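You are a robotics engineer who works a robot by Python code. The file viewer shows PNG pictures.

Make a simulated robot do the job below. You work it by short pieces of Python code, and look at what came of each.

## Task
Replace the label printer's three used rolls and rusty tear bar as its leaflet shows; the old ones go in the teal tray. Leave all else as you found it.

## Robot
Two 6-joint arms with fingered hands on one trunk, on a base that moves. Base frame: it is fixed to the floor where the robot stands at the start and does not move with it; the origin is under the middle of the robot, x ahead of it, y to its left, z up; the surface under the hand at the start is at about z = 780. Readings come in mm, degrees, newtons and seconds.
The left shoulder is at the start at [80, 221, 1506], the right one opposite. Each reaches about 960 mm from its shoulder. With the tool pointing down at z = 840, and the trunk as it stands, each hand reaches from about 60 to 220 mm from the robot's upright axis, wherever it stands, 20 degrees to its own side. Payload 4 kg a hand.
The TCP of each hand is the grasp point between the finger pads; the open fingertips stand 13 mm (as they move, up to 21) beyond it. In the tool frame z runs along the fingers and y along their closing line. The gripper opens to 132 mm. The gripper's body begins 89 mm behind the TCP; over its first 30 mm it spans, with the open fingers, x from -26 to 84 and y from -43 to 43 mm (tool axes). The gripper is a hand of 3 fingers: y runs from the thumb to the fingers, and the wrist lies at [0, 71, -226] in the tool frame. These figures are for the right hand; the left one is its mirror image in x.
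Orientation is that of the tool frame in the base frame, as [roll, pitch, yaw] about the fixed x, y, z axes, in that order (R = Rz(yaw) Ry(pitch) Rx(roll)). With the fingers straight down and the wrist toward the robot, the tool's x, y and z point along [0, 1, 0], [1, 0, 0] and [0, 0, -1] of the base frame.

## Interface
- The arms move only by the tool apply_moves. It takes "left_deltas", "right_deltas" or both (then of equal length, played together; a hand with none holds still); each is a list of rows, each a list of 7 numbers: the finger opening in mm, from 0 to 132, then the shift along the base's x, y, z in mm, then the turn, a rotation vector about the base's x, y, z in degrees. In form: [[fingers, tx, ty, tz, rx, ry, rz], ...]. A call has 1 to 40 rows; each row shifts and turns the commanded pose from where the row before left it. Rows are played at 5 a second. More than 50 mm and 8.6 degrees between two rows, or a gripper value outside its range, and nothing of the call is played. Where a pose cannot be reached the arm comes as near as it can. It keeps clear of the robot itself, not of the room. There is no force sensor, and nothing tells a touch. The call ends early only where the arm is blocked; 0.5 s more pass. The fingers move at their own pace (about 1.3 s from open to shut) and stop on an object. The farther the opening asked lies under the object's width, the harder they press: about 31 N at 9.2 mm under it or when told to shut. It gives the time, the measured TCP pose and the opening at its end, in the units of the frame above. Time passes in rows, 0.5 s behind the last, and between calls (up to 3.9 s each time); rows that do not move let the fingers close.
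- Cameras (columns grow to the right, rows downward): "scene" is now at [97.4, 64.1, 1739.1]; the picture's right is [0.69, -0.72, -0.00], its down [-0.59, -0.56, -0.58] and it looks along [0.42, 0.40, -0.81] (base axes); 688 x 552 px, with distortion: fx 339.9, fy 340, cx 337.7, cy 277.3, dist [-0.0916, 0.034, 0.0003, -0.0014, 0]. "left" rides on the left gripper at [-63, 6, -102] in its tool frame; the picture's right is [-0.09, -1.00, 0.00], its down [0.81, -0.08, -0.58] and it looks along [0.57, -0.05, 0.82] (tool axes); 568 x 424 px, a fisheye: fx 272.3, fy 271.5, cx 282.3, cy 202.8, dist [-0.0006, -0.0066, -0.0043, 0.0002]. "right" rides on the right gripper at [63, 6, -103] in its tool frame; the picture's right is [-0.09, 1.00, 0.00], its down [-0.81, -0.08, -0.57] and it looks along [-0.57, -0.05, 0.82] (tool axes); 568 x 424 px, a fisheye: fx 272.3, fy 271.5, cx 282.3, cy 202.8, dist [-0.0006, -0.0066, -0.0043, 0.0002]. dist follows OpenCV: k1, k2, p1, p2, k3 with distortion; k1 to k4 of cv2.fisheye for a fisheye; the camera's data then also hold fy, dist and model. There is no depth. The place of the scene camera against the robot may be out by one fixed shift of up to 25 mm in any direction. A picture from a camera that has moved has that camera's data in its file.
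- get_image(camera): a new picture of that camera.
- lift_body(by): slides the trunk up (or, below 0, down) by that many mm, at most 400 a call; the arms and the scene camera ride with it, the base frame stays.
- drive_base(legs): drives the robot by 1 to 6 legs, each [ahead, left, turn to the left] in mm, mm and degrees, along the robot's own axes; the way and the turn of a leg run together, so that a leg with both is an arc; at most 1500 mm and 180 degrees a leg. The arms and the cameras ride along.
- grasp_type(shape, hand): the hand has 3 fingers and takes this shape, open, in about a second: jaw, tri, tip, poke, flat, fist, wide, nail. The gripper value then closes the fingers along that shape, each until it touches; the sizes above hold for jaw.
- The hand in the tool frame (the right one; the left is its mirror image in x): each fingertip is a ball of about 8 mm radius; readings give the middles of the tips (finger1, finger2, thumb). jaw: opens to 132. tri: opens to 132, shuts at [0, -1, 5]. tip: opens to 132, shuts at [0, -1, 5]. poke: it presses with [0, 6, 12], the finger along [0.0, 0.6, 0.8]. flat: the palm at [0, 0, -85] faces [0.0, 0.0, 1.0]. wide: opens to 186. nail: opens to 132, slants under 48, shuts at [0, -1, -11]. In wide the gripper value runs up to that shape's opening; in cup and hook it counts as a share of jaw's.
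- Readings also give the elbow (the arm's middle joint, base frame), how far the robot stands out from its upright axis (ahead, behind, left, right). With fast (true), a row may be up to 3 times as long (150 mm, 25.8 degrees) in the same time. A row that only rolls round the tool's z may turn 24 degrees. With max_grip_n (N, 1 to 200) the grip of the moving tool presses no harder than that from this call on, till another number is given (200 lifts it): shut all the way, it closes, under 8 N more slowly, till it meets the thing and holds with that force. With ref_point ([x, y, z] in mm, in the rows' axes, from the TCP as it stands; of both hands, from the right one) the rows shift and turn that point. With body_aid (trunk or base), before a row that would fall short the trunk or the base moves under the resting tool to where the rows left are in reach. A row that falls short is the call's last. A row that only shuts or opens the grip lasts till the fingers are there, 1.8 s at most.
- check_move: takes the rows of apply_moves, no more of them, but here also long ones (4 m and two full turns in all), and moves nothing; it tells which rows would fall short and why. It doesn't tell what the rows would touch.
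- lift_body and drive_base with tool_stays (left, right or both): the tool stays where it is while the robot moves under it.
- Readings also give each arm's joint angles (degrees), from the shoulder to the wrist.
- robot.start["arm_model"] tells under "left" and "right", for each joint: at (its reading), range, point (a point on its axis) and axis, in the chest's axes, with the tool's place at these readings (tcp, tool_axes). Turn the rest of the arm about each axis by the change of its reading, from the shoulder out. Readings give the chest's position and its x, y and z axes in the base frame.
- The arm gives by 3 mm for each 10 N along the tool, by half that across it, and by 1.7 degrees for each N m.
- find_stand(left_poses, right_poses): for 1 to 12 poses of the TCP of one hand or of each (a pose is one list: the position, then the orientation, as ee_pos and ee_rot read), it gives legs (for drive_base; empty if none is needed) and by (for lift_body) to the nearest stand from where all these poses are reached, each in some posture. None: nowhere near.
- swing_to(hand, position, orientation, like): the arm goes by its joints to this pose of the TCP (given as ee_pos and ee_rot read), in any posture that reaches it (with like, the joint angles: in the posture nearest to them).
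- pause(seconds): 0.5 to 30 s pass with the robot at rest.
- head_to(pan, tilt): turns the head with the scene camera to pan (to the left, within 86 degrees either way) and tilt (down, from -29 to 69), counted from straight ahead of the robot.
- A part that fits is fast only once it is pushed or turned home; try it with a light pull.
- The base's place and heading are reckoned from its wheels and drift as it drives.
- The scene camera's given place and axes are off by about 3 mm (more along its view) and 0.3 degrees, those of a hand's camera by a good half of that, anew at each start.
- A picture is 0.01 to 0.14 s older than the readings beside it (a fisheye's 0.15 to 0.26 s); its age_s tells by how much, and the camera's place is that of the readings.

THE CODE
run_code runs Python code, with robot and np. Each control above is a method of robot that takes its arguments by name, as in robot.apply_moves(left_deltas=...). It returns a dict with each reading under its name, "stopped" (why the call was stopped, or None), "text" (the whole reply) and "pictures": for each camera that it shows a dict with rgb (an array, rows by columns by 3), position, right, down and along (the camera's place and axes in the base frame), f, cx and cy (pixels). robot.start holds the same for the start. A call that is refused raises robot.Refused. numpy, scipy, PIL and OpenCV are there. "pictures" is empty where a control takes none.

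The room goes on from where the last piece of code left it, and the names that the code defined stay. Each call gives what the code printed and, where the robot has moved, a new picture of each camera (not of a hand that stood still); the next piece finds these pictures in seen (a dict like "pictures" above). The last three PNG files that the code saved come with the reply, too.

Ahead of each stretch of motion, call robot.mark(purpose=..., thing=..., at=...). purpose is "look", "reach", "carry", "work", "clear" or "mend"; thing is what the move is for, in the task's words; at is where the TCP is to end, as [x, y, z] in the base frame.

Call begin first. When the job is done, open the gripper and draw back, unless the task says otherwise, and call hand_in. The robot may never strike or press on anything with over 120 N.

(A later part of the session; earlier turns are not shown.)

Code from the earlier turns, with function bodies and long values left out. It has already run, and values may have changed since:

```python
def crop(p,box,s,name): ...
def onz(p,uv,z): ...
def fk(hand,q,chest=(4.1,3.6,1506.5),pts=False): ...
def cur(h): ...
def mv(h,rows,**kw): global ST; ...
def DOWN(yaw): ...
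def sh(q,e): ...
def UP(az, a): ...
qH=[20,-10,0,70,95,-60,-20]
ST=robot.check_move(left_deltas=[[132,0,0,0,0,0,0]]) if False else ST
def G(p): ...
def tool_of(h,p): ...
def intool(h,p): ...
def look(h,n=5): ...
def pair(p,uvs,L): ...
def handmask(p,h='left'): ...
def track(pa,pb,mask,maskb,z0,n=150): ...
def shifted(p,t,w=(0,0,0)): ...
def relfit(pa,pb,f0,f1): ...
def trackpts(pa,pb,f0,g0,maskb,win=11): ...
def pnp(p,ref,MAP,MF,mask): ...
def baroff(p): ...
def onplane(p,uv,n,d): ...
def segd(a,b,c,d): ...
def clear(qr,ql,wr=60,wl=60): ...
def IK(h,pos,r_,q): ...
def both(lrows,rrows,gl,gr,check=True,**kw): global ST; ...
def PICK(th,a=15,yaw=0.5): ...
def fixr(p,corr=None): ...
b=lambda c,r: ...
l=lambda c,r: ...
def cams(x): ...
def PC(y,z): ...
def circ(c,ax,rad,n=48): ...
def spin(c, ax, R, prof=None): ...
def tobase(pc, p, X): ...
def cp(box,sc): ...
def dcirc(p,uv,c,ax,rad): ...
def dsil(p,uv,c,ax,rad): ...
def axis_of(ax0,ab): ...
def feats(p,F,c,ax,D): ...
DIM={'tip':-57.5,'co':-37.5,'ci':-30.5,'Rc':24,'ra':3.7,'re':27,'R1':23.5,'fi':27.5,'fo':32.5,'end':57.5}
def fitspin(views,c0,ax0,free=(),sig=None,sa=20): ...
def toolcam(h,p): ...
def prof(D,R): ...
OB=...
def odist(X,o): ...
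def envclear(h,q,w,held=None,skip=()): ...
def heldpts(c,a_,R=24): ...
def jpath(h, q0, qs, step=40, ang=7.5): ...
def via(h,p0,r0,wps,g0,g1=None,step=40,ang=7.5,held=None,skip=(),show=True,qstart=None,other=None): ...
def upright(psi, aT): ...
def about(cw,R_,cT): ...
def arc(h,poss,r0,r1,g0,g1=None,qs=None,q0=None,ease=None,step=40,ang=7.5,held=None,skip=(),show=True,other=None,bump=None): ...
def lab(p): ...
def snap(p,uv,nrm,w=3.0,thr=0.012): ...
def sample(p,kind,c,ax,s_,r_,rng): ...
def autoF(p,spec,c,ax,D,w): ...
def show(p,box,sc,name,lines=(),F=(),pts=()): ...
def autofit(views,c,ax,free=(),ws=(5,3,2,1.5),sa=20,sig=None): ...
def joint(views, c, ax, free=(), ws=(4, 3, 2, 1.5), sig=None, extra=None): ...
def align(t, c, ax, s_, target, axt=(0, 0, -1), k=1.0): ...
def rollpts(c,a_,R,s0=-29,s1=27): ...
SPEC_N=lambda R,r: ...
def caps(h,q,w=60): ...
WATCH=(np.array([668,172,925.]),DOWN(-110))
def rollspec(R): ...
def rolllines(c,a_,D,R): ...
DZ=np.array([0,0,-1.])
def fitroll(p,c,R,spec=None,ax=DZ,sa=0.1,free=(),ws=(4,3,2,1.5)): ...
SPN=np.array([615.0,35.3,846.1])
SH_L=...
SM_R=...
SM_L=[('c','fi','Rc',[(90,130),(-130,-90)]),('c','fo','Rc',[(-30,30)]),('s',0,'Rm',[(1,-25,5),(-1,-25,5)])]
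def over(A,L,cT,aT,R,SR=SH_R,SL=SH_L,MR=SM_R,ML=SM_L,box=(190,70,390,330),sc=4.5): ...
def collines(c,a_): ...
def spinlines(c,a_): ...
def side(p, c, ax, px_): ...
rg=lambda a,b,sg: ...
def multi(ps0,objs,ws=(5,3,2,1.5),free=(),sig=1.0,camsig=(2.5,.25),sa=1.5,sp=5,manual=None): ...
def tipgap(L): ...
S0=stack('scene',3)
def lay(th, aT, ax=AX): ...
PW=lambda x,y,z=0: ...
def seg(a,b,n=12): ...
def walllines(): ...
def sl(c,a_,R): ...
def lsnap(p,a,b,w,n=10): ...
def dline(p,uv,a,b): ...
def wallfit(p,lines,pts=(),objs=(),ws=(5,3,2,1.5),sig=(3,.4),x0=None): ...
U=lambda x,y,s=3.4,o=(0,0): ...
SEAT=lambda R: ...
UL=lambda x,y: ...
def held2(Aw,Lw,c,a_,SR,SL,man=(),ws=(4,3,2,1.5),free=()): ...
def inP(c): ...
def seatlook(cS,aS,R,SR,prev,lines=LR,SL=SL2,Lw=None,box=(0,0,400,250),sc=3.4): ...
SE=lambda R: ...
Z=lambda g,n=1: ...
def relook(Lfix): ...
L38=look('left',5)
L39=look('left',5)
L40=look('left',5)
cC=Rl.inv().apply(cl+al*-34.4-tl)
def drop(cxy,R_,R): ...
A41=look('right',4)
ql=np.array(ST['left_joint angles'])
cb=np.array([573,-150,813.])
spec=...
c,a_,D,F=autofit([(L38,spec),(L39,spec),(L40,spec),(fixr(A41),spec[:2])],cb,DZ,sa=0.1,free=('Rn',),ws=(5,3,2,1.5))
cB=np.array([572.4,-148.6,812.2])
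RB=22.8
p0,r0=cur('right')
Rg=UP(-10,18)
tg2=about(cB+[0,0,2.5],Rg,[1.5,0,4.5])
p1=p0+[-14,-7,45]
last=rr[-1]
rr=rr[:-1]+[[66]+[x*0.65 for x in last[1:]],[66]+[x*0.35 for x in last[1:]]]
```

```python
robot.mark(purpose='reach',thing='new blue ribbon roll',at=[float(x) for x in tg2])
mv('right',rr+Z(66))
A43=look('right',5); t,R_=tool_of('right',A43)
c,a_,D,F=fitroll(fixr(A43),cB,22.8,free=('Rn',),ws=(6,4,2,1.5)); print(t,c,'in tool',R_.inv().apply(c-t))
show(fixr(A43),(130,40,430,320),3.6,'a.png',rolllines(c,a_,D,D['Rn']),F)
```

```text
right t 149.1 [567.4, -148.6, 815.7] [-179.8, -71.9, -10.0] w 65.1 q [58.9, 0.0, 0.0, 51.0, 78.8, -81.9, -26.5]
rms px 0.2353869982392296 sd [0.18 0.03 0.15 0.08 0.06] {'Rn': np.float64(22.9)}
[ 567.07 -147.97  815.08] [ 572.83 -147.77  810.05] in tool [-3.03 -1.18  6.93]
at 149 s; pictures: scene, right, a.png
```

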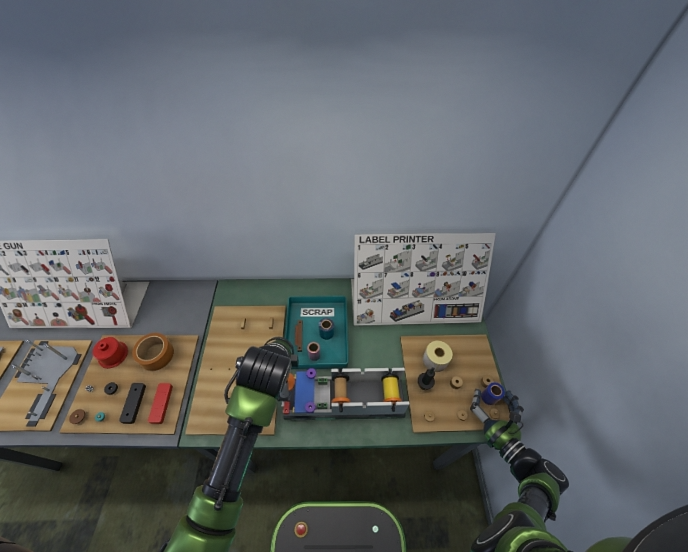

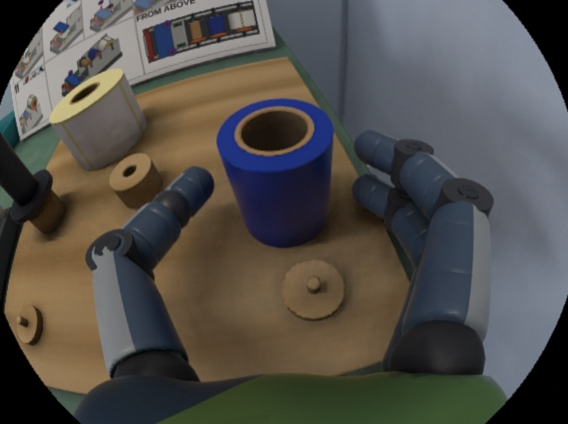

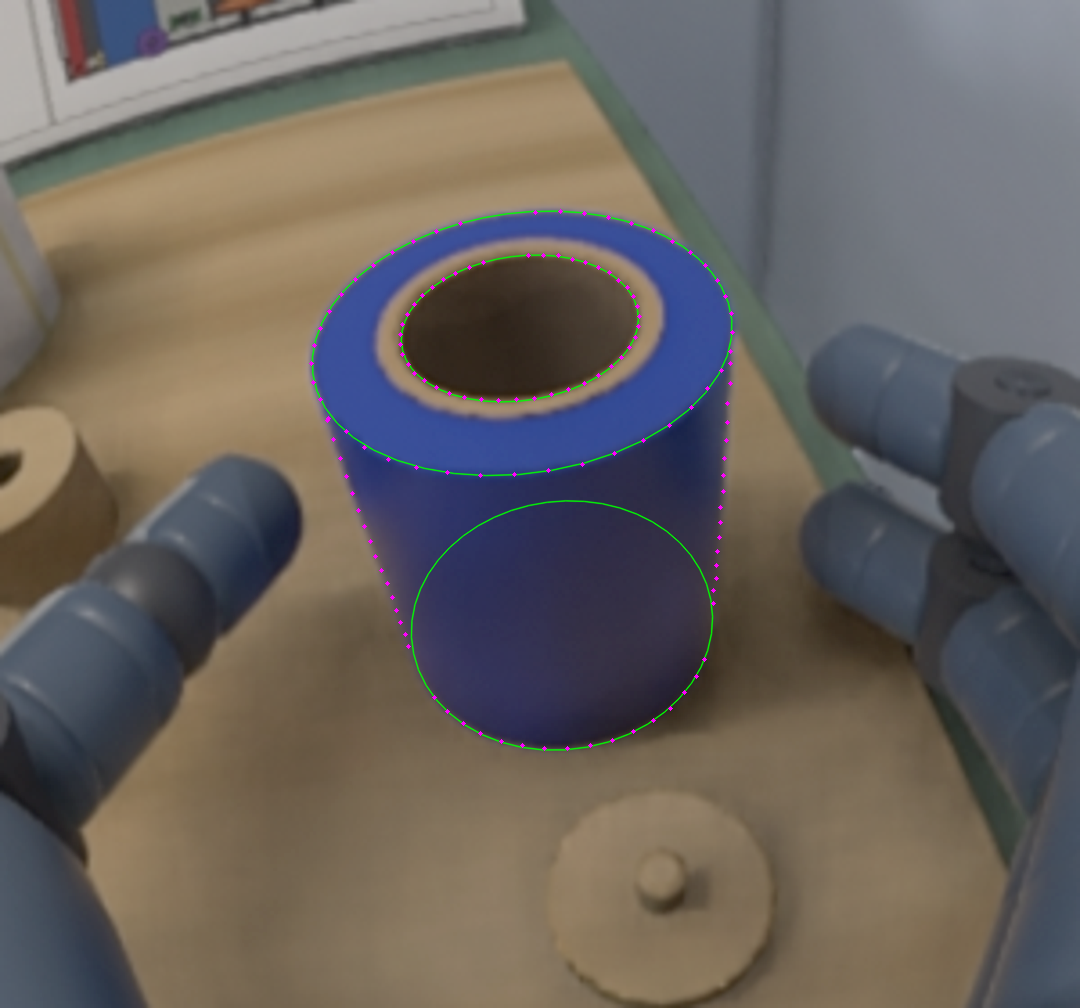

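```python
d=R_.apply(np.array([-3.0,-1.2,6.9])-[-0.5,0,4.8]); print(d)
mv('right',[[52,*map(float,d),0,0,0]]+Z(30,2),max_grip_n=25)
A44=look('right',5); t,R_=tool_of('right',A44); DIM['Rn']=22.9
SHB=[('c','top','Rn',[(-170,170)]),('c','top','Rb',[(-170,170)]),('s',0,'Rn',[(1,-27,-22),(-1,-27,-22),(1,21,25),(-1,21,25)]),('c','bot','Rn',[(-60,60)])]
c,a_,D,F=autofit([(fixr(A44),SHB)],t+R_.apply([-0.5,0,4.8]),DZ,sa=3); cT=R_.inv().apply(c-t); aT=R_.inv().apply(a_); print(t,c,np.degrees(a_[:2]),'in tool',cT,aT)
show(fixr(A44),(130,40,430,320),3.6,'a.png',rolllines(c,a_,D,22.9),F[0])
p0,r0=cur('right'); Ru=upright(10,aT); tg=about(SPN+[0,0,97],Ru,cT); print(tg)
OB.pop('blue'); OB['pink']=('c',[722,356],18,841)
pl,rl=cur('left')
rr,Qr=arc('right',[p0,p0+[0,1,22],[580,-110,900],[598,-30,948],tg+[-1,-12,3],tg],r0,Ru,30,held=rollpts(cT,aT,22.9),skip=('table',),step=36,ease=([0,0.1,0.9,1],[0,0.0,1,1]))
lr,Ql=arc('left',[pl,[610,300,972],[660,210,955],WATCH[0]],rl,WATCH[1],30,step=30,show=False)
pad=max(len(rr)-len(lr),0); QL=[ql]*pad+Ql; print(pad,[clear(Qr[min(k,len(Qr)-1)],b,45,41)[0] for k,b in enumerate(QL)])
```

```text
[ 1.41  0.98 -3.03]
right t 150.3 [569.3, -146.3, 811.3] [-179.9, -71.7, -10.0] w 41.7 q [58.4, 0.5, 0.0, 49.7, 79.2, -81.3, -27.1]
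rms px 0.29795301796442153 sd [0.08 0.05 0.06 0.07 0.09] {}
[ 568.51 -145.18  812.15] [ 570.65 -146.75  813.07] [0.63 0.26] in tool [1.62 1.18 1.97] [-0.95 -0.01  0.32]
[612.45  36.04 942.2 ]
[ 570. -143.  844.] [58, -5, 0, 62, 78, -82, -19] (14, 'held', 'h3') 
[ 574. -130.  874.] [56, -8, 0, 72, 77, -83, -13] (42, 'held', 'h3') 
[ 580. -110.  900.] [54, -10, 0, 79, 76, -86, -9] (69, 'held', 'h3') 
[586. -86. 922.] [51, -12, 0, 85, 75, -88, -5] (81, 'thm', 'spindle') 
[591. -59. 940.] [48, -13, 0, 89, 75, -90, -3] (64, 'tha', 'spindle') 
[598. -28. 948.] [43, -14, 0, 91, 75, -89, -1] (41, 'held', 'spindle') 
[607.   4. 947.] [37, -15, 0, 92, 76, -86, 0] (16, 'held', 'spindle') 
[612.  36. 942.] [31, -17, 0, 92, 77, -79, 0] (20, 'held', 'spindle') 
right 8 rows; ik err 0.0 env (14, 'held', 'h3') arms  j6 90 j7 19
left 10 rows; ik err 0.0 env (24, 'f2a', 'printer') arms  j6 69 j7 163
0 [(312, 'upper', 'fore'), (292, 'upper', 'fore'), (278, 'upper', 'fore'), (269, 'upper', 'fore'), (263, 'upper', 'fore'), (228, 'thb', 'f2m'), (177, 'thm', 'f2a'), (125, 'thm', 'f2a'), (104, 'thm', 'f2m'), (87, 'thm', 'f2m')]
at 150 s; pictures: scene, right, a.png
```

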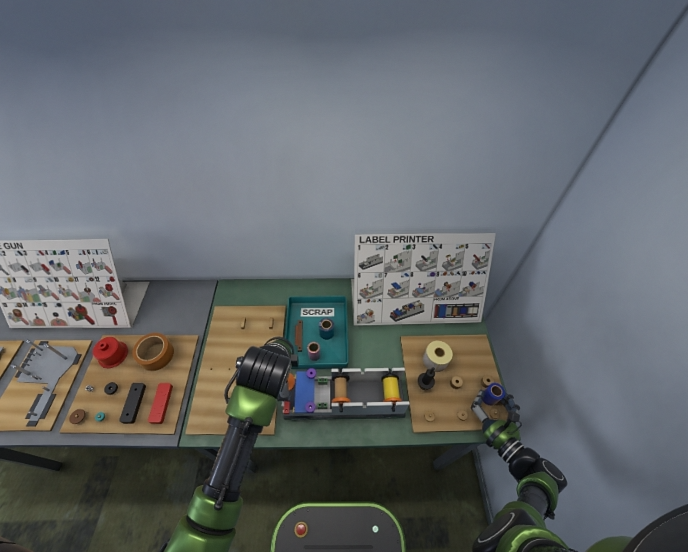

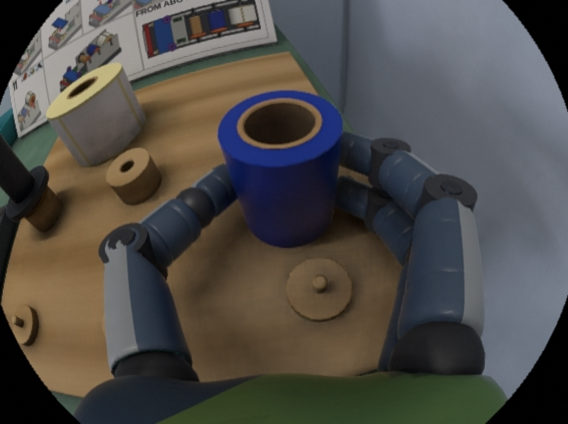

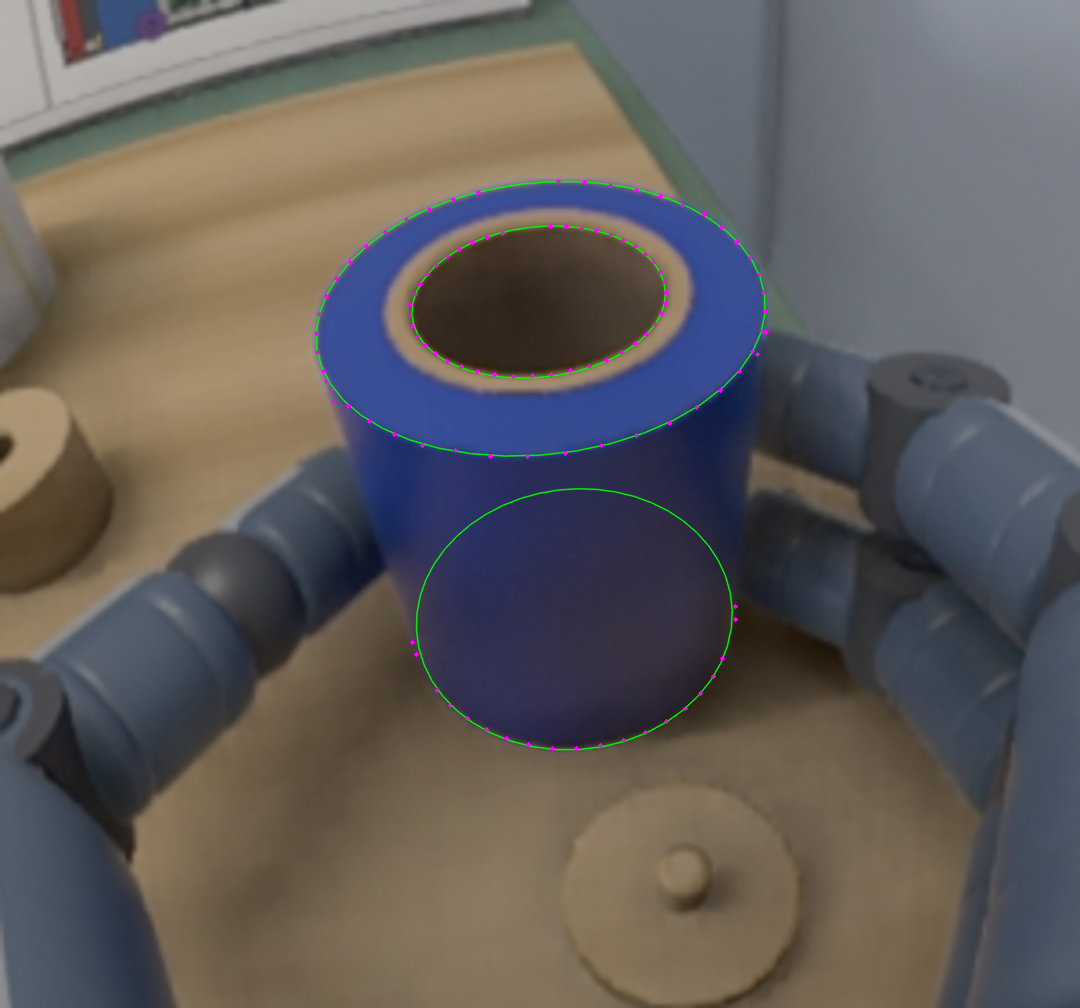

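```python
f=rr[0]; rr2=[[30]+[x*0.3 for x in f[1:]],[30]+[x*0.7 for x in f[1:]]]+rr[1:-1]+[[30]+[x*0.65 for x in rr[-1][1:]],[30]+[x*0.35 for x in rr[-1][1:]]]
robot.mark(purpose='carry',thing='new blue ribbon roll, onto the spindle in the stand',at=[float(x) for x in tg])
both(lr+Z(30),rr2+Z(30),30,30)
A45=look('right',5); L45=look('left',5)
t,R_,c,a_,cs,as_=over(A45,L45,cT,aT,22.9,SR=SHB,box=(170,60,400,330),sc=4)
```

```text
left t 153.0 [669.5, 170.1, 923.5] [179.8, -0.2, -110.0] w 40.2 q [-37.0, 19.4, 0.0, 74.4, -13.2, -55.9, -159.0]
right t 153.0 [612.2, 34.2, 943.4] [-179.6, -71.1, 9.5] w 41.2 q [31.3, -16.9, 0.0, 93.1, 77.5, -79.9, 0.4]
rms [0.27, 0.54] {} cam [ 7.57  9.46 15.38  2.56  0.13  0.02]
rms px 0.4646231261824177 sd [0.15 0.1  0.49 0.31 0.25] {'Rm': np.float64(12.26)}
roll [616.24  34.22 945.27] [-0.02  0.47] bottom [616.24  34.44 919.07] 
spindle [613.34  35.42 845.23] [4.22 2.2 ] top [611.17  34.29 874.63]
at 153 s; pictures: scene, right, left, a.png, b.png
```

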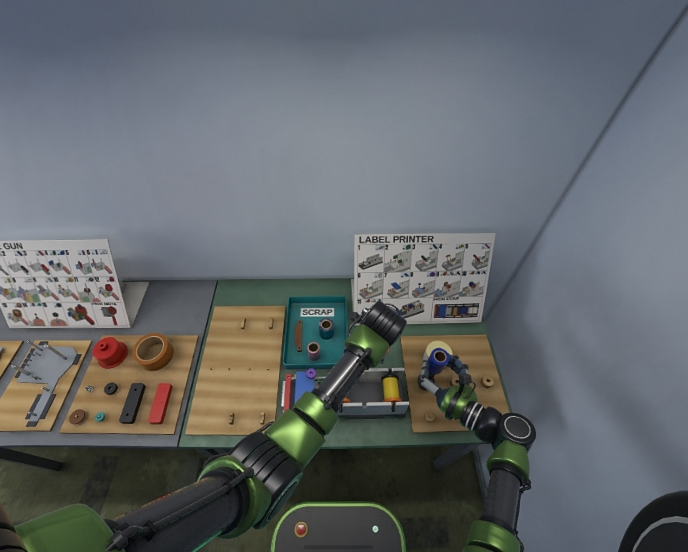

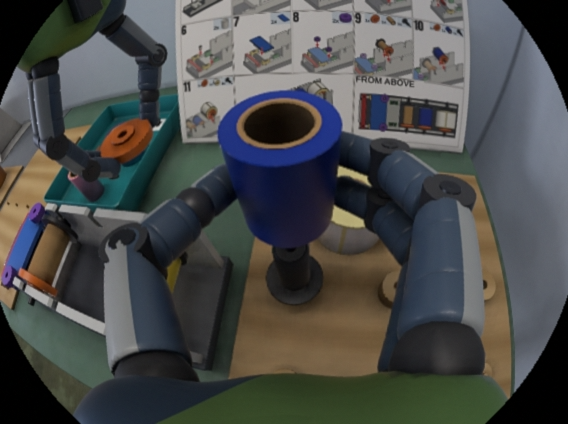

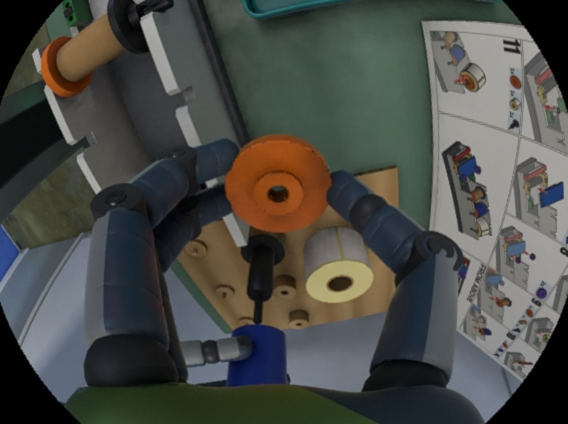

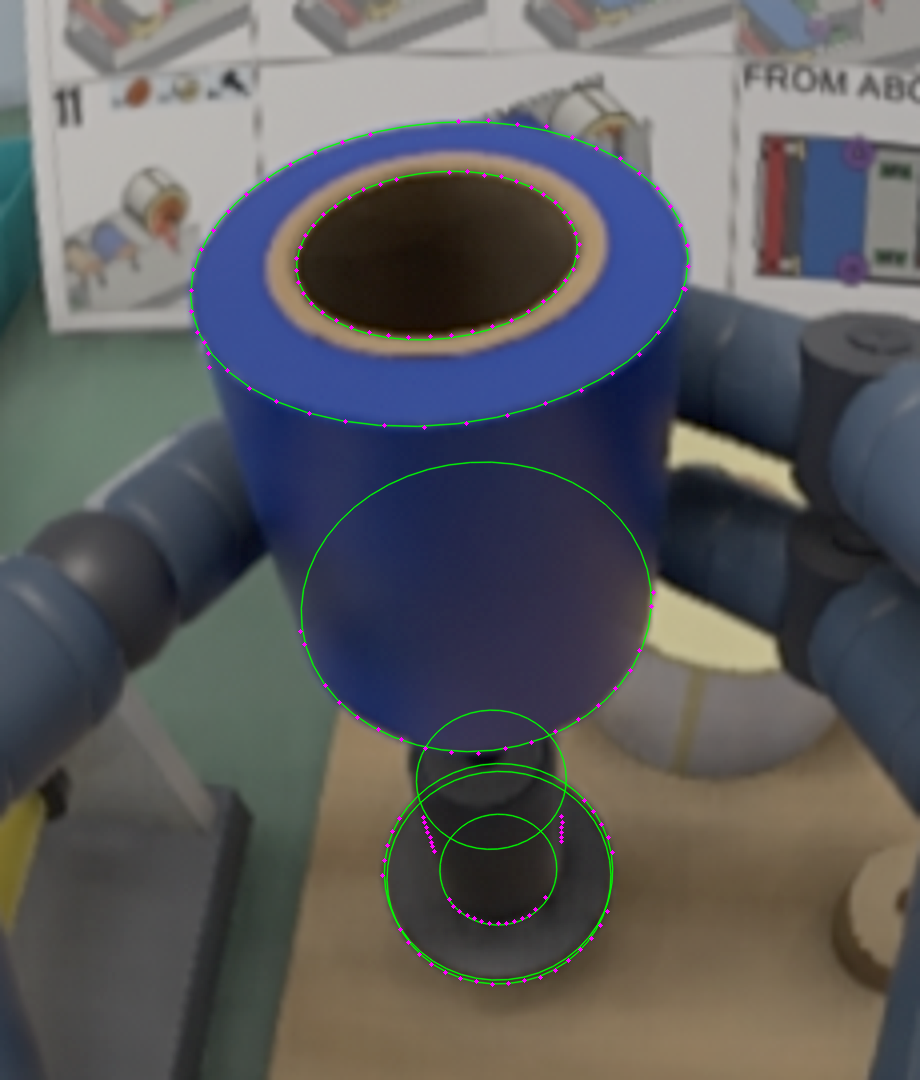

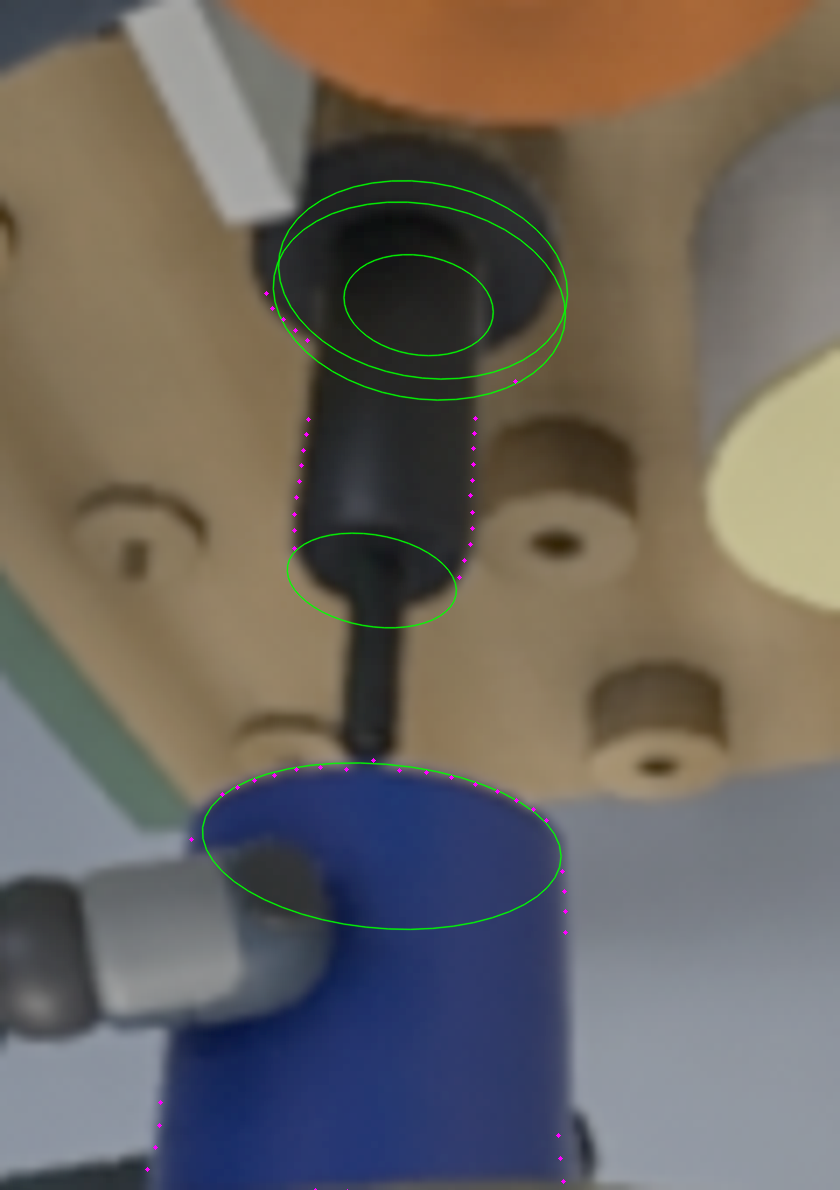

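```python
def over2(A,L,cT,aT,R,SR,SL,MR=SM_R,ML=SM_L,box=(170,60,400,330),sc=4,boxl=(205,215,325,385),cs0=None):
    DIM['Rn']=R; t,R_=tool_of('right',A)
    O,ps,Fs,D=multi([fixr(A),L],[(t+R_.apply(cT),R_.apply(aT),[SR,SL]),(SPN if cs0 is None else cs0,DZ,[MR,ML])],ws=(5,3,2,1.5))
    (c,a_),(cs,as_)=O
    print('roll',c,np.degrees(a_[:2]),'bottom',c+a_*DIM['bot'],'\nspindle',cs,np.degrees(as_[:2]),'top',cs+as_*(-29.5))
    Ls=rolllines(c,a_,D,R)+[circ(cs+as_*s_,as_,r_) for s_,r_ in ((26.8,24),(31.6,24),(26.8,12),(-28,12),(-58.8,3.7))]
    show(ps[0],box,sc,'a.png',Ls,Fs[0][0]+Fs[1][0]); show(ps[1],boxl,7,'b.png',Ls,Fs[0][1]+Fs[1][1])
    return t,R_,c,a_,cs,as_
SLB=[('s',0,'Rn',[(1,-12,-5),(-1,-12,-5),(1,15,25),(-1,15,25)]),('c','bot','Rn',[(-60,60)])]
MLt=SM_L+[('s',0,'ra',[(1,-54,-40),(-1,-54,-40)])]
t,R_,c,a_,cs,as_=over2(A45,L45,cT,aT,22.9,SHB,SLB,ML=MLt)
```

```text
rms [[0.26, 0.41], [0.35, 0.41]] cam [ 2.13  1.14 -1.55 -0.1  -0.29  0.06] {}
roll [616.22  34.23 945.27] [-0.08  0.52] bottom [616.18  34.47 919.07] 
spindle [615.31  36.76 844.7 ] [ 0.08 -0.59] top [615.27  37.06 874.2 ]
at 153 s; pictures: a.png, b.png
```

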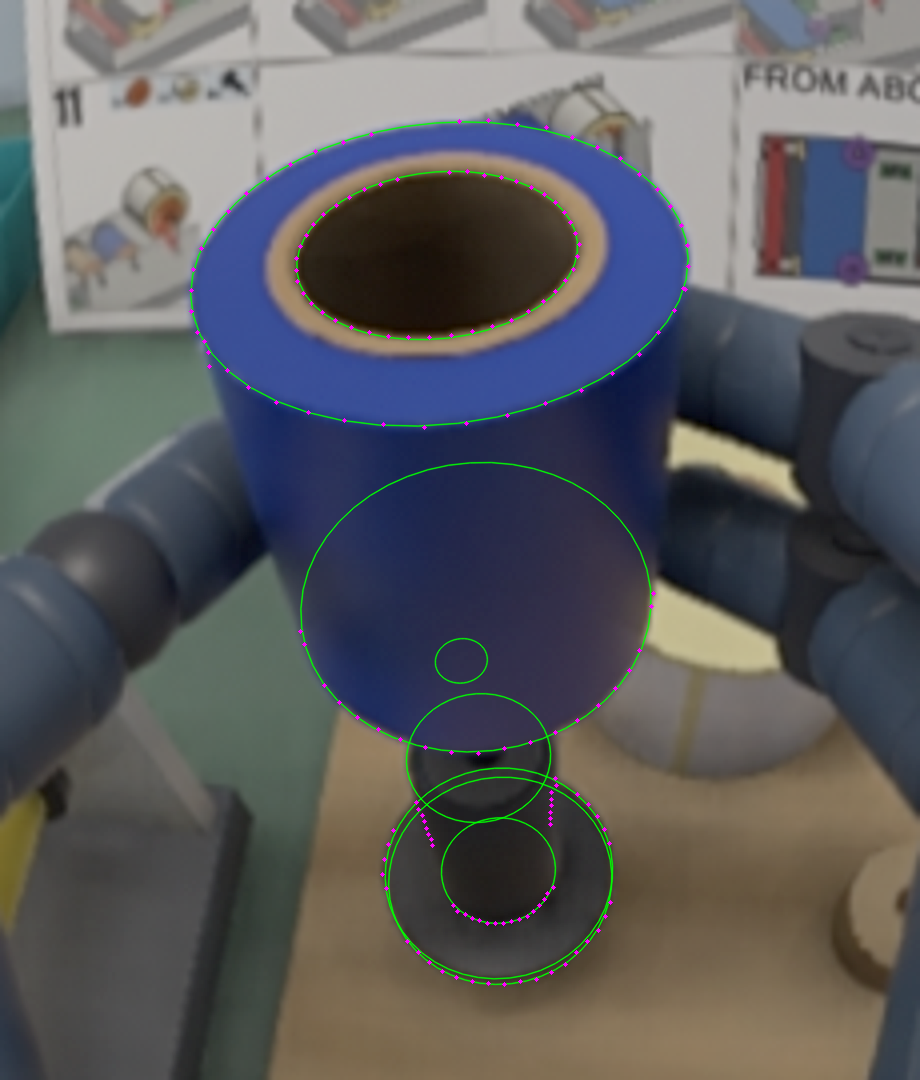

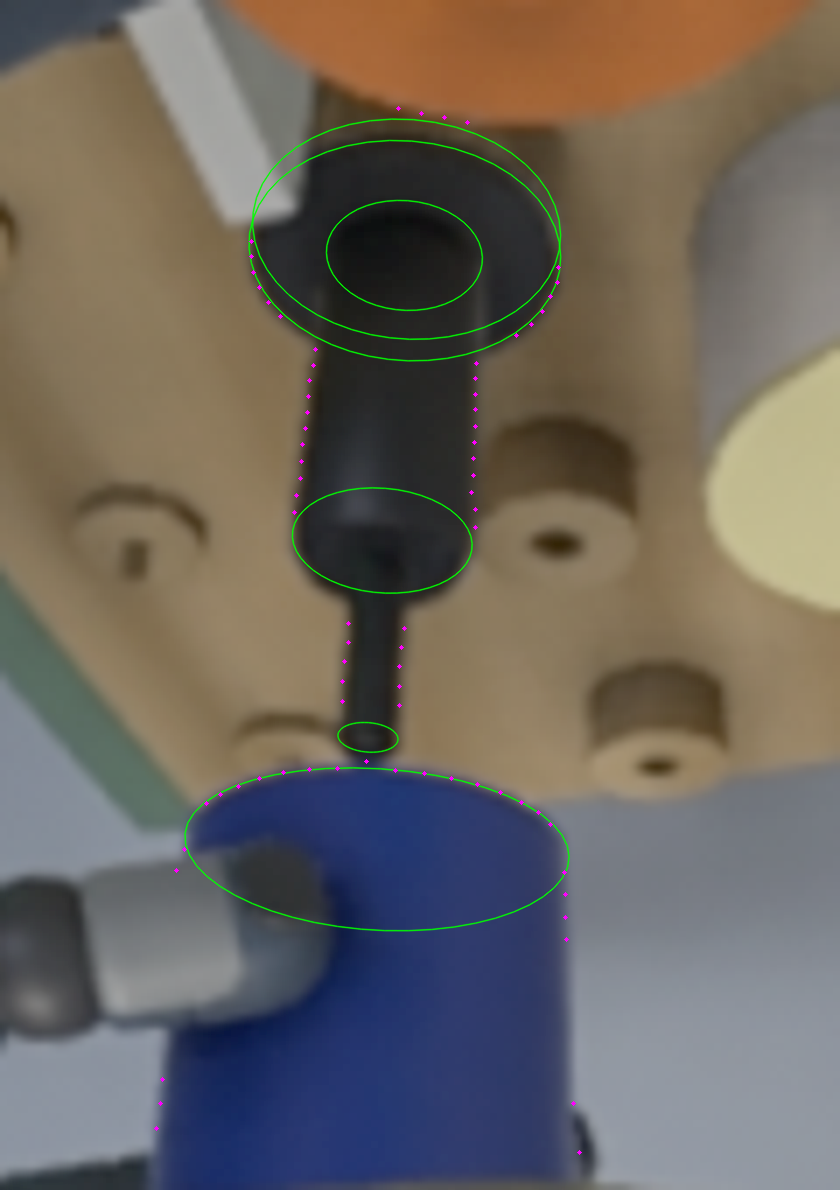

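```python
mv('right',[[30,-0.9,1.7,-10,0,0,0],[30,0,0,-16,0,0,0],[30,0,0,-11,0,0,0]]+Z(30))
A46=look('right',5); L46=relook(L45)
MLb=[('c','fi','Rc',[(70,125),(-125,-90)]),('s',0,'Rm',[(1,-20,5),(-1,-20,5)]),('c','fi','Rm',[(-60,60)])]
MRb=[('c','fi','Rc',[(70,100),(-100,-70)]),('c','fo','Rc',[(-65,65)]),('c','fi','Rm',[(-60,60)])]
t,R_,c,a_,cs,as_=over2(A46,L46,cT,aT,22.9,SHB,SH_L,MR=MRb,ML=MLb)
```

```text
right t 154.2 [612.2, 36.0, 905.3] [-179.7, -71.3, 9.8] w 41.2 q [31.1, -14.7, 0.0, 84.2, 78.9, -78.3, -6.2]
rms [[0.28, 0.35], [0.33, 0.22]] cam [ 1.35  2.65  1.27  0.27 -0.48  0.01] {}
roll [614.82  36.15 906.02] [-0.24  0.5 ] bottom [614.71  36.38 879.83] 
spindle [613.38  35.97 843.75] [0.68 0.47] top [613.02  35.73 873.24]
at 154 s; pictures: scene, right, a.png, b.png
```

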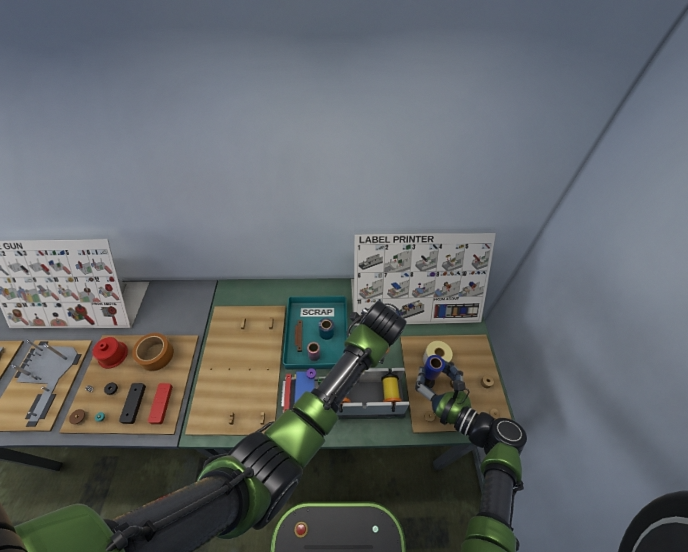

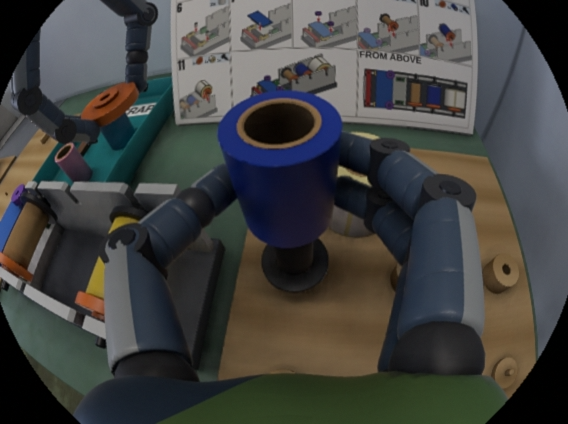

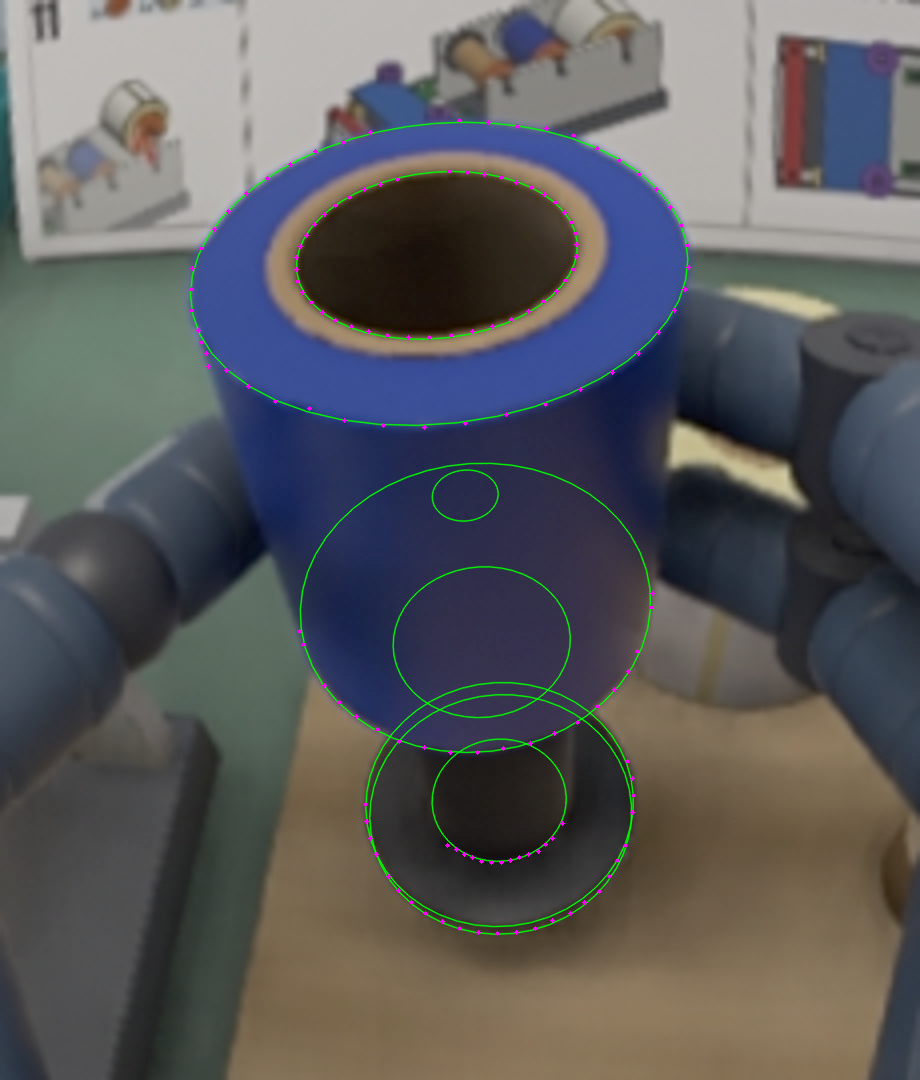

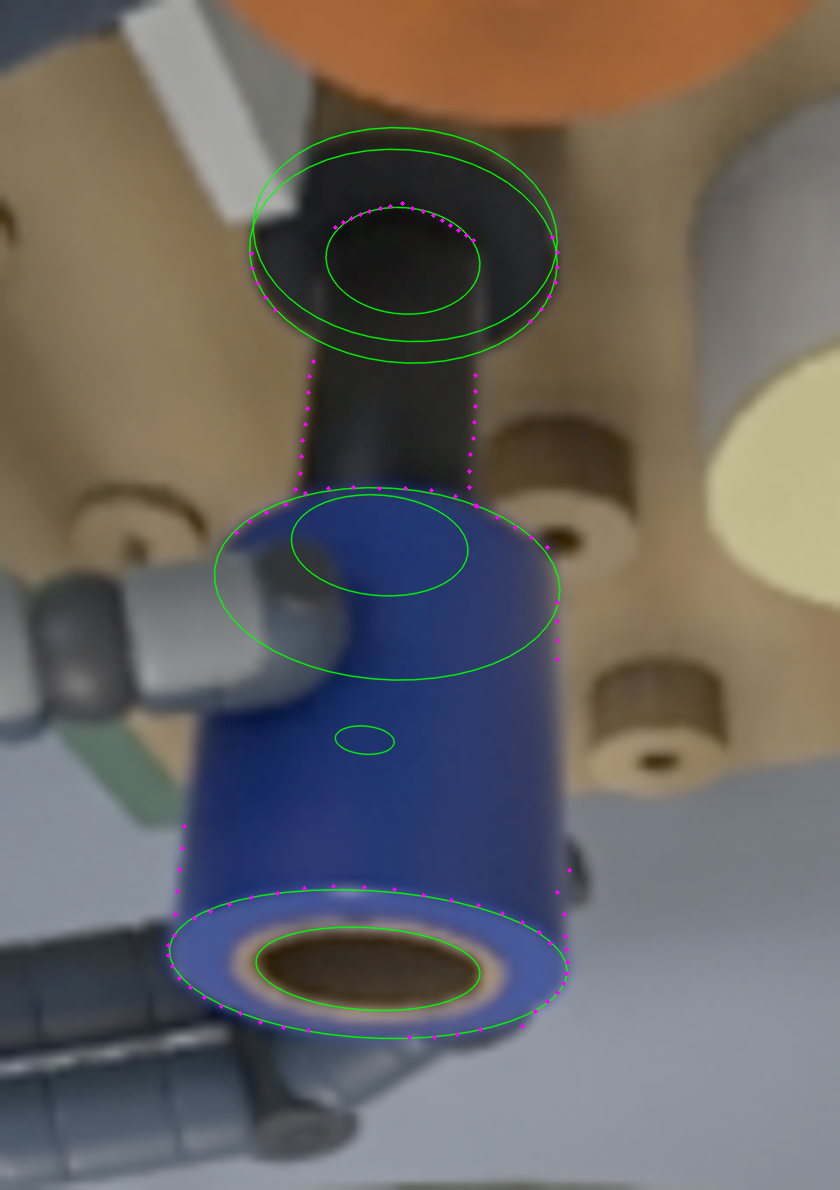

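```python
mv('right',[[30,-1.3,-0.5,-2,0,0,0]]+[[30,0,0,-z,0,0,0] for z in (3,4,6,9,11,11,9,6.5)]+Z(30))
A47=look('right',5); L47=relook(L45); t,R_=tool_of('right',A47)
SHB2=[('c','top','Rn',[(-170,170)]),('s',0,'Rn',[(1,-27,-22),(-1,-27,-22)]),('c','bot','Rn',[(-60,60)])]
O,ps,Fs,D=multi([fixr(A47),L47],[(t+R_.apply(cT),R_.apply(aT),[SHB2,[('c','top','Rn',[(-170,170)]),('s',0,'Rn',[(1,-25,-12),(-1,-25,-12)])]]),(t+R_.apply(cT),DZ,[[('c','tip','ra',[(100,260)]),('s',0,'ra',[(1,-54,-40),(-1,-54,-40)])],[('c','tip','ra',[(100,260)]),('s',0,'ra',[(1,-54,-42),(-1,-54,-42)])]])])
(c,a_),(cs,as_)=O; print('roll',c,np.degrees(a_[:2]),'spindle',cs,np.degrees(as_[:2]),'in tool',R_.inv().apply(c-t),cT)
Ls=rolllines(c,a_,D,22.9)+[circ(cs+as_*s_,as_,r_) for s_,r_ in ((26.8,24),(31.6,24),(-30.5,10.2),(-58.8,3.7))]
show(ps[0],(170,30,400,300),4,'a.png',Ls,Fs[0][0]+Fs[1][0]); show(ps[1],(205,215,325,385),7,'b.png',Ls,Fs[0][1]+Fs[1][1])
```

```text
right t 156.7 [611.1, 36.6, 845.2] [180.0, -71.2, 9.8] w 41.2 q [31.2, -9.5, 0.0, 67.9, 81.3, -76.5, -17.5]
rms [[0.32, 0.36], [0.44, 0.3]] cam [ 1.07 -0.72 -0.33  0.19 -0.1   0.05] {}
roll [612.97  35.3  845.39] [0.4  0.15] spindle [613.17  35.77 845.29] [ 1.09 -0.27] in tool [1.54 1.05 1.94] [1.62 1.18 1.97]
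at 157 s; pictures: scene, right, a.png, b.png
```

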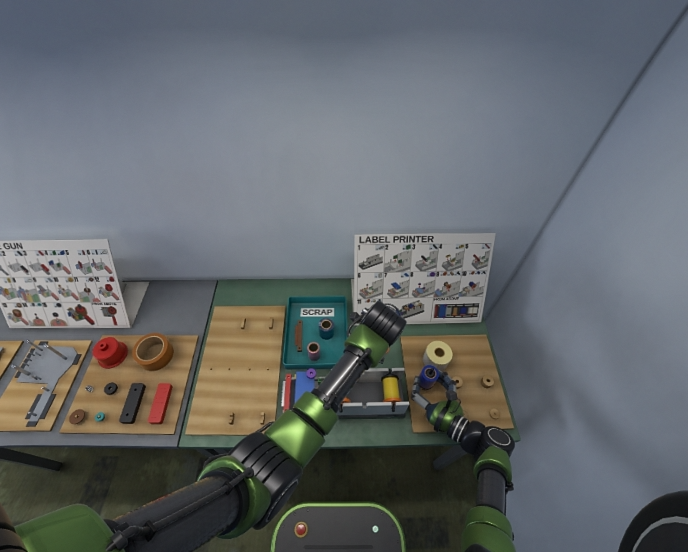

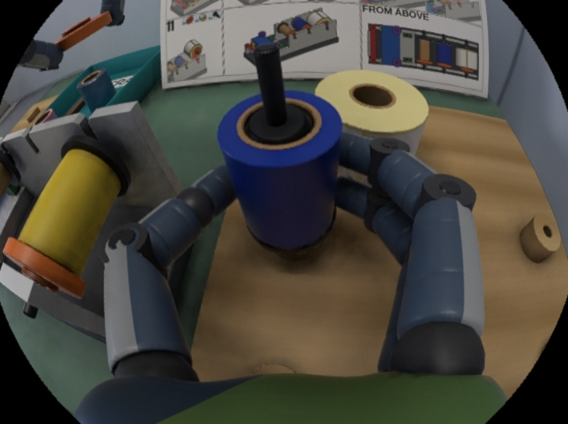

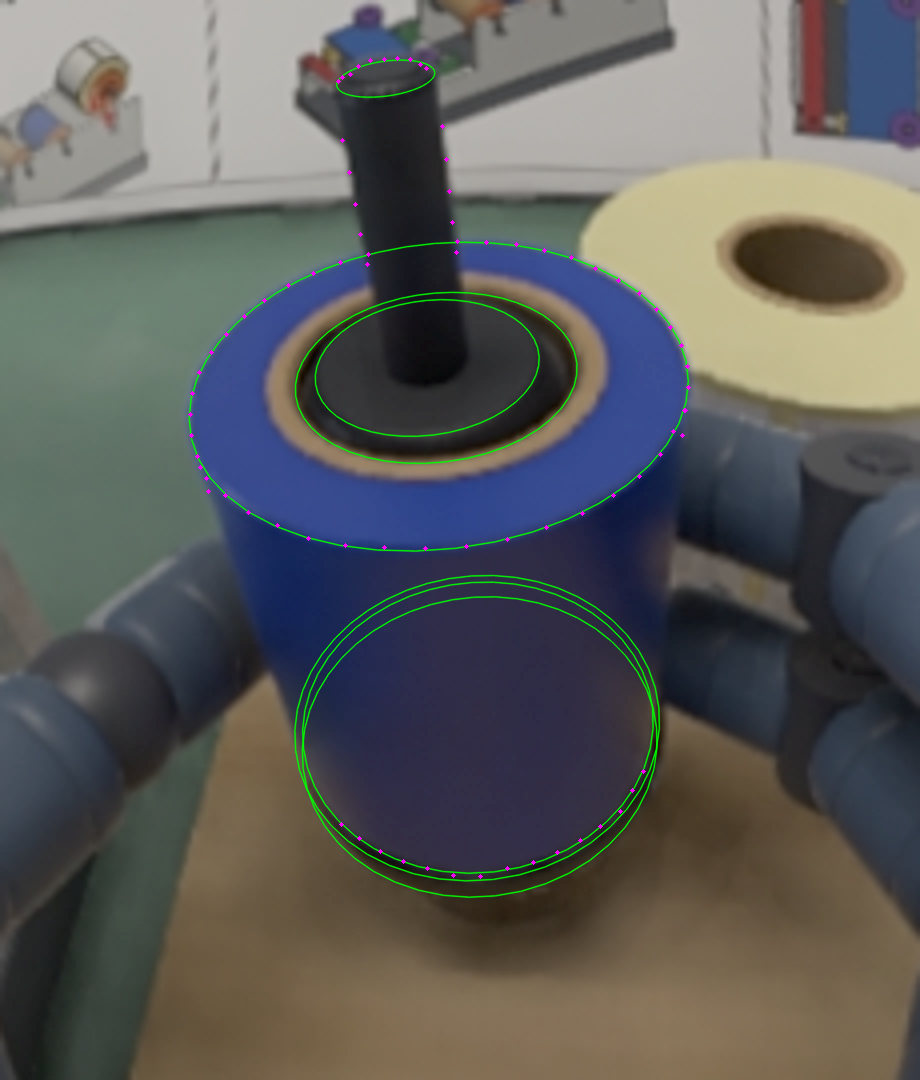

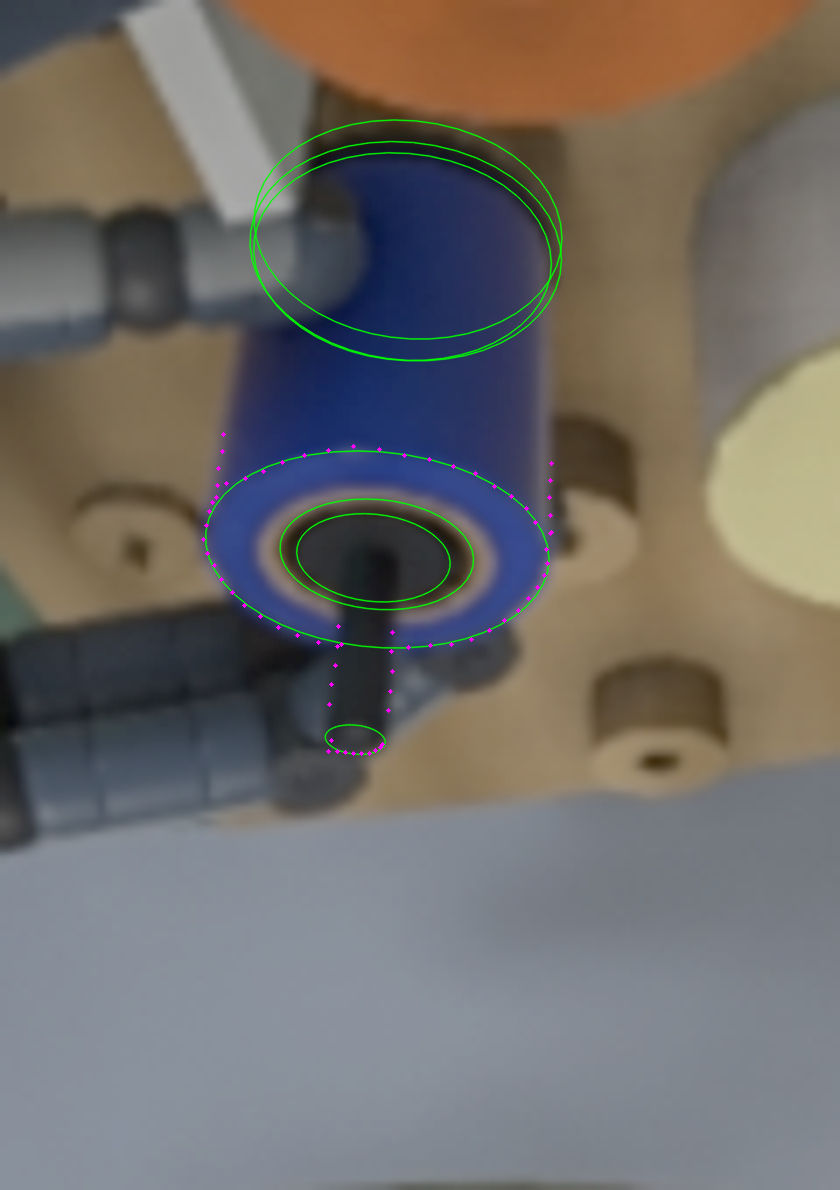

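```python
pl,rl=cur('left'); qr=np.array(ST['right_joint angles']); hv=np.array([613.5,35.5,919.5])
lr,Ql=arc('left',[pl,[645,110,944],[620,50,937],hv],rl,DOWN(-126),30,step=30,other=qr,skip=('printer','spindle','mand'),show=False)
lr=lr[:-1]+[[30]+[x*0.65 for x in lr[-1][1:]],[30]+[x*0.35 for x in lr[-1][1:]]]
robot.mark(purpose='carry',thing='orange collar, back onto the second spindle',at=[float(x) for x in hv])
mv('left',lr+Z(30))
A48=look('right',5); L48=look('left',5); tl,Rl=tool_of('left',L48); t,R_=tool_of('right',A48)
crop(A48,(150,0,420,270),3.6,'a.png'); crop(L48,(170,60,390,280),4.4,'b.png')
print(tl, tl+Rl.apply(cC))
```

```text
left 6 rows; ik err 0.0 env (67, 'tha', 'label') arms (22, 'cam', 'f2m') j6 58 j7 162
left t 159.3 [613.8, 37.9, 922.4] [-179.8, -0.2, -126.0] w 40.2 q [-49.7, 27.3, 0.0, 61.8, -11.3, -50.2, -161.9]
[613.4   37.45 921.56] [609.85  37.36 918.34]
at 159 s; pictures: scene, left, a.png, b.png
```

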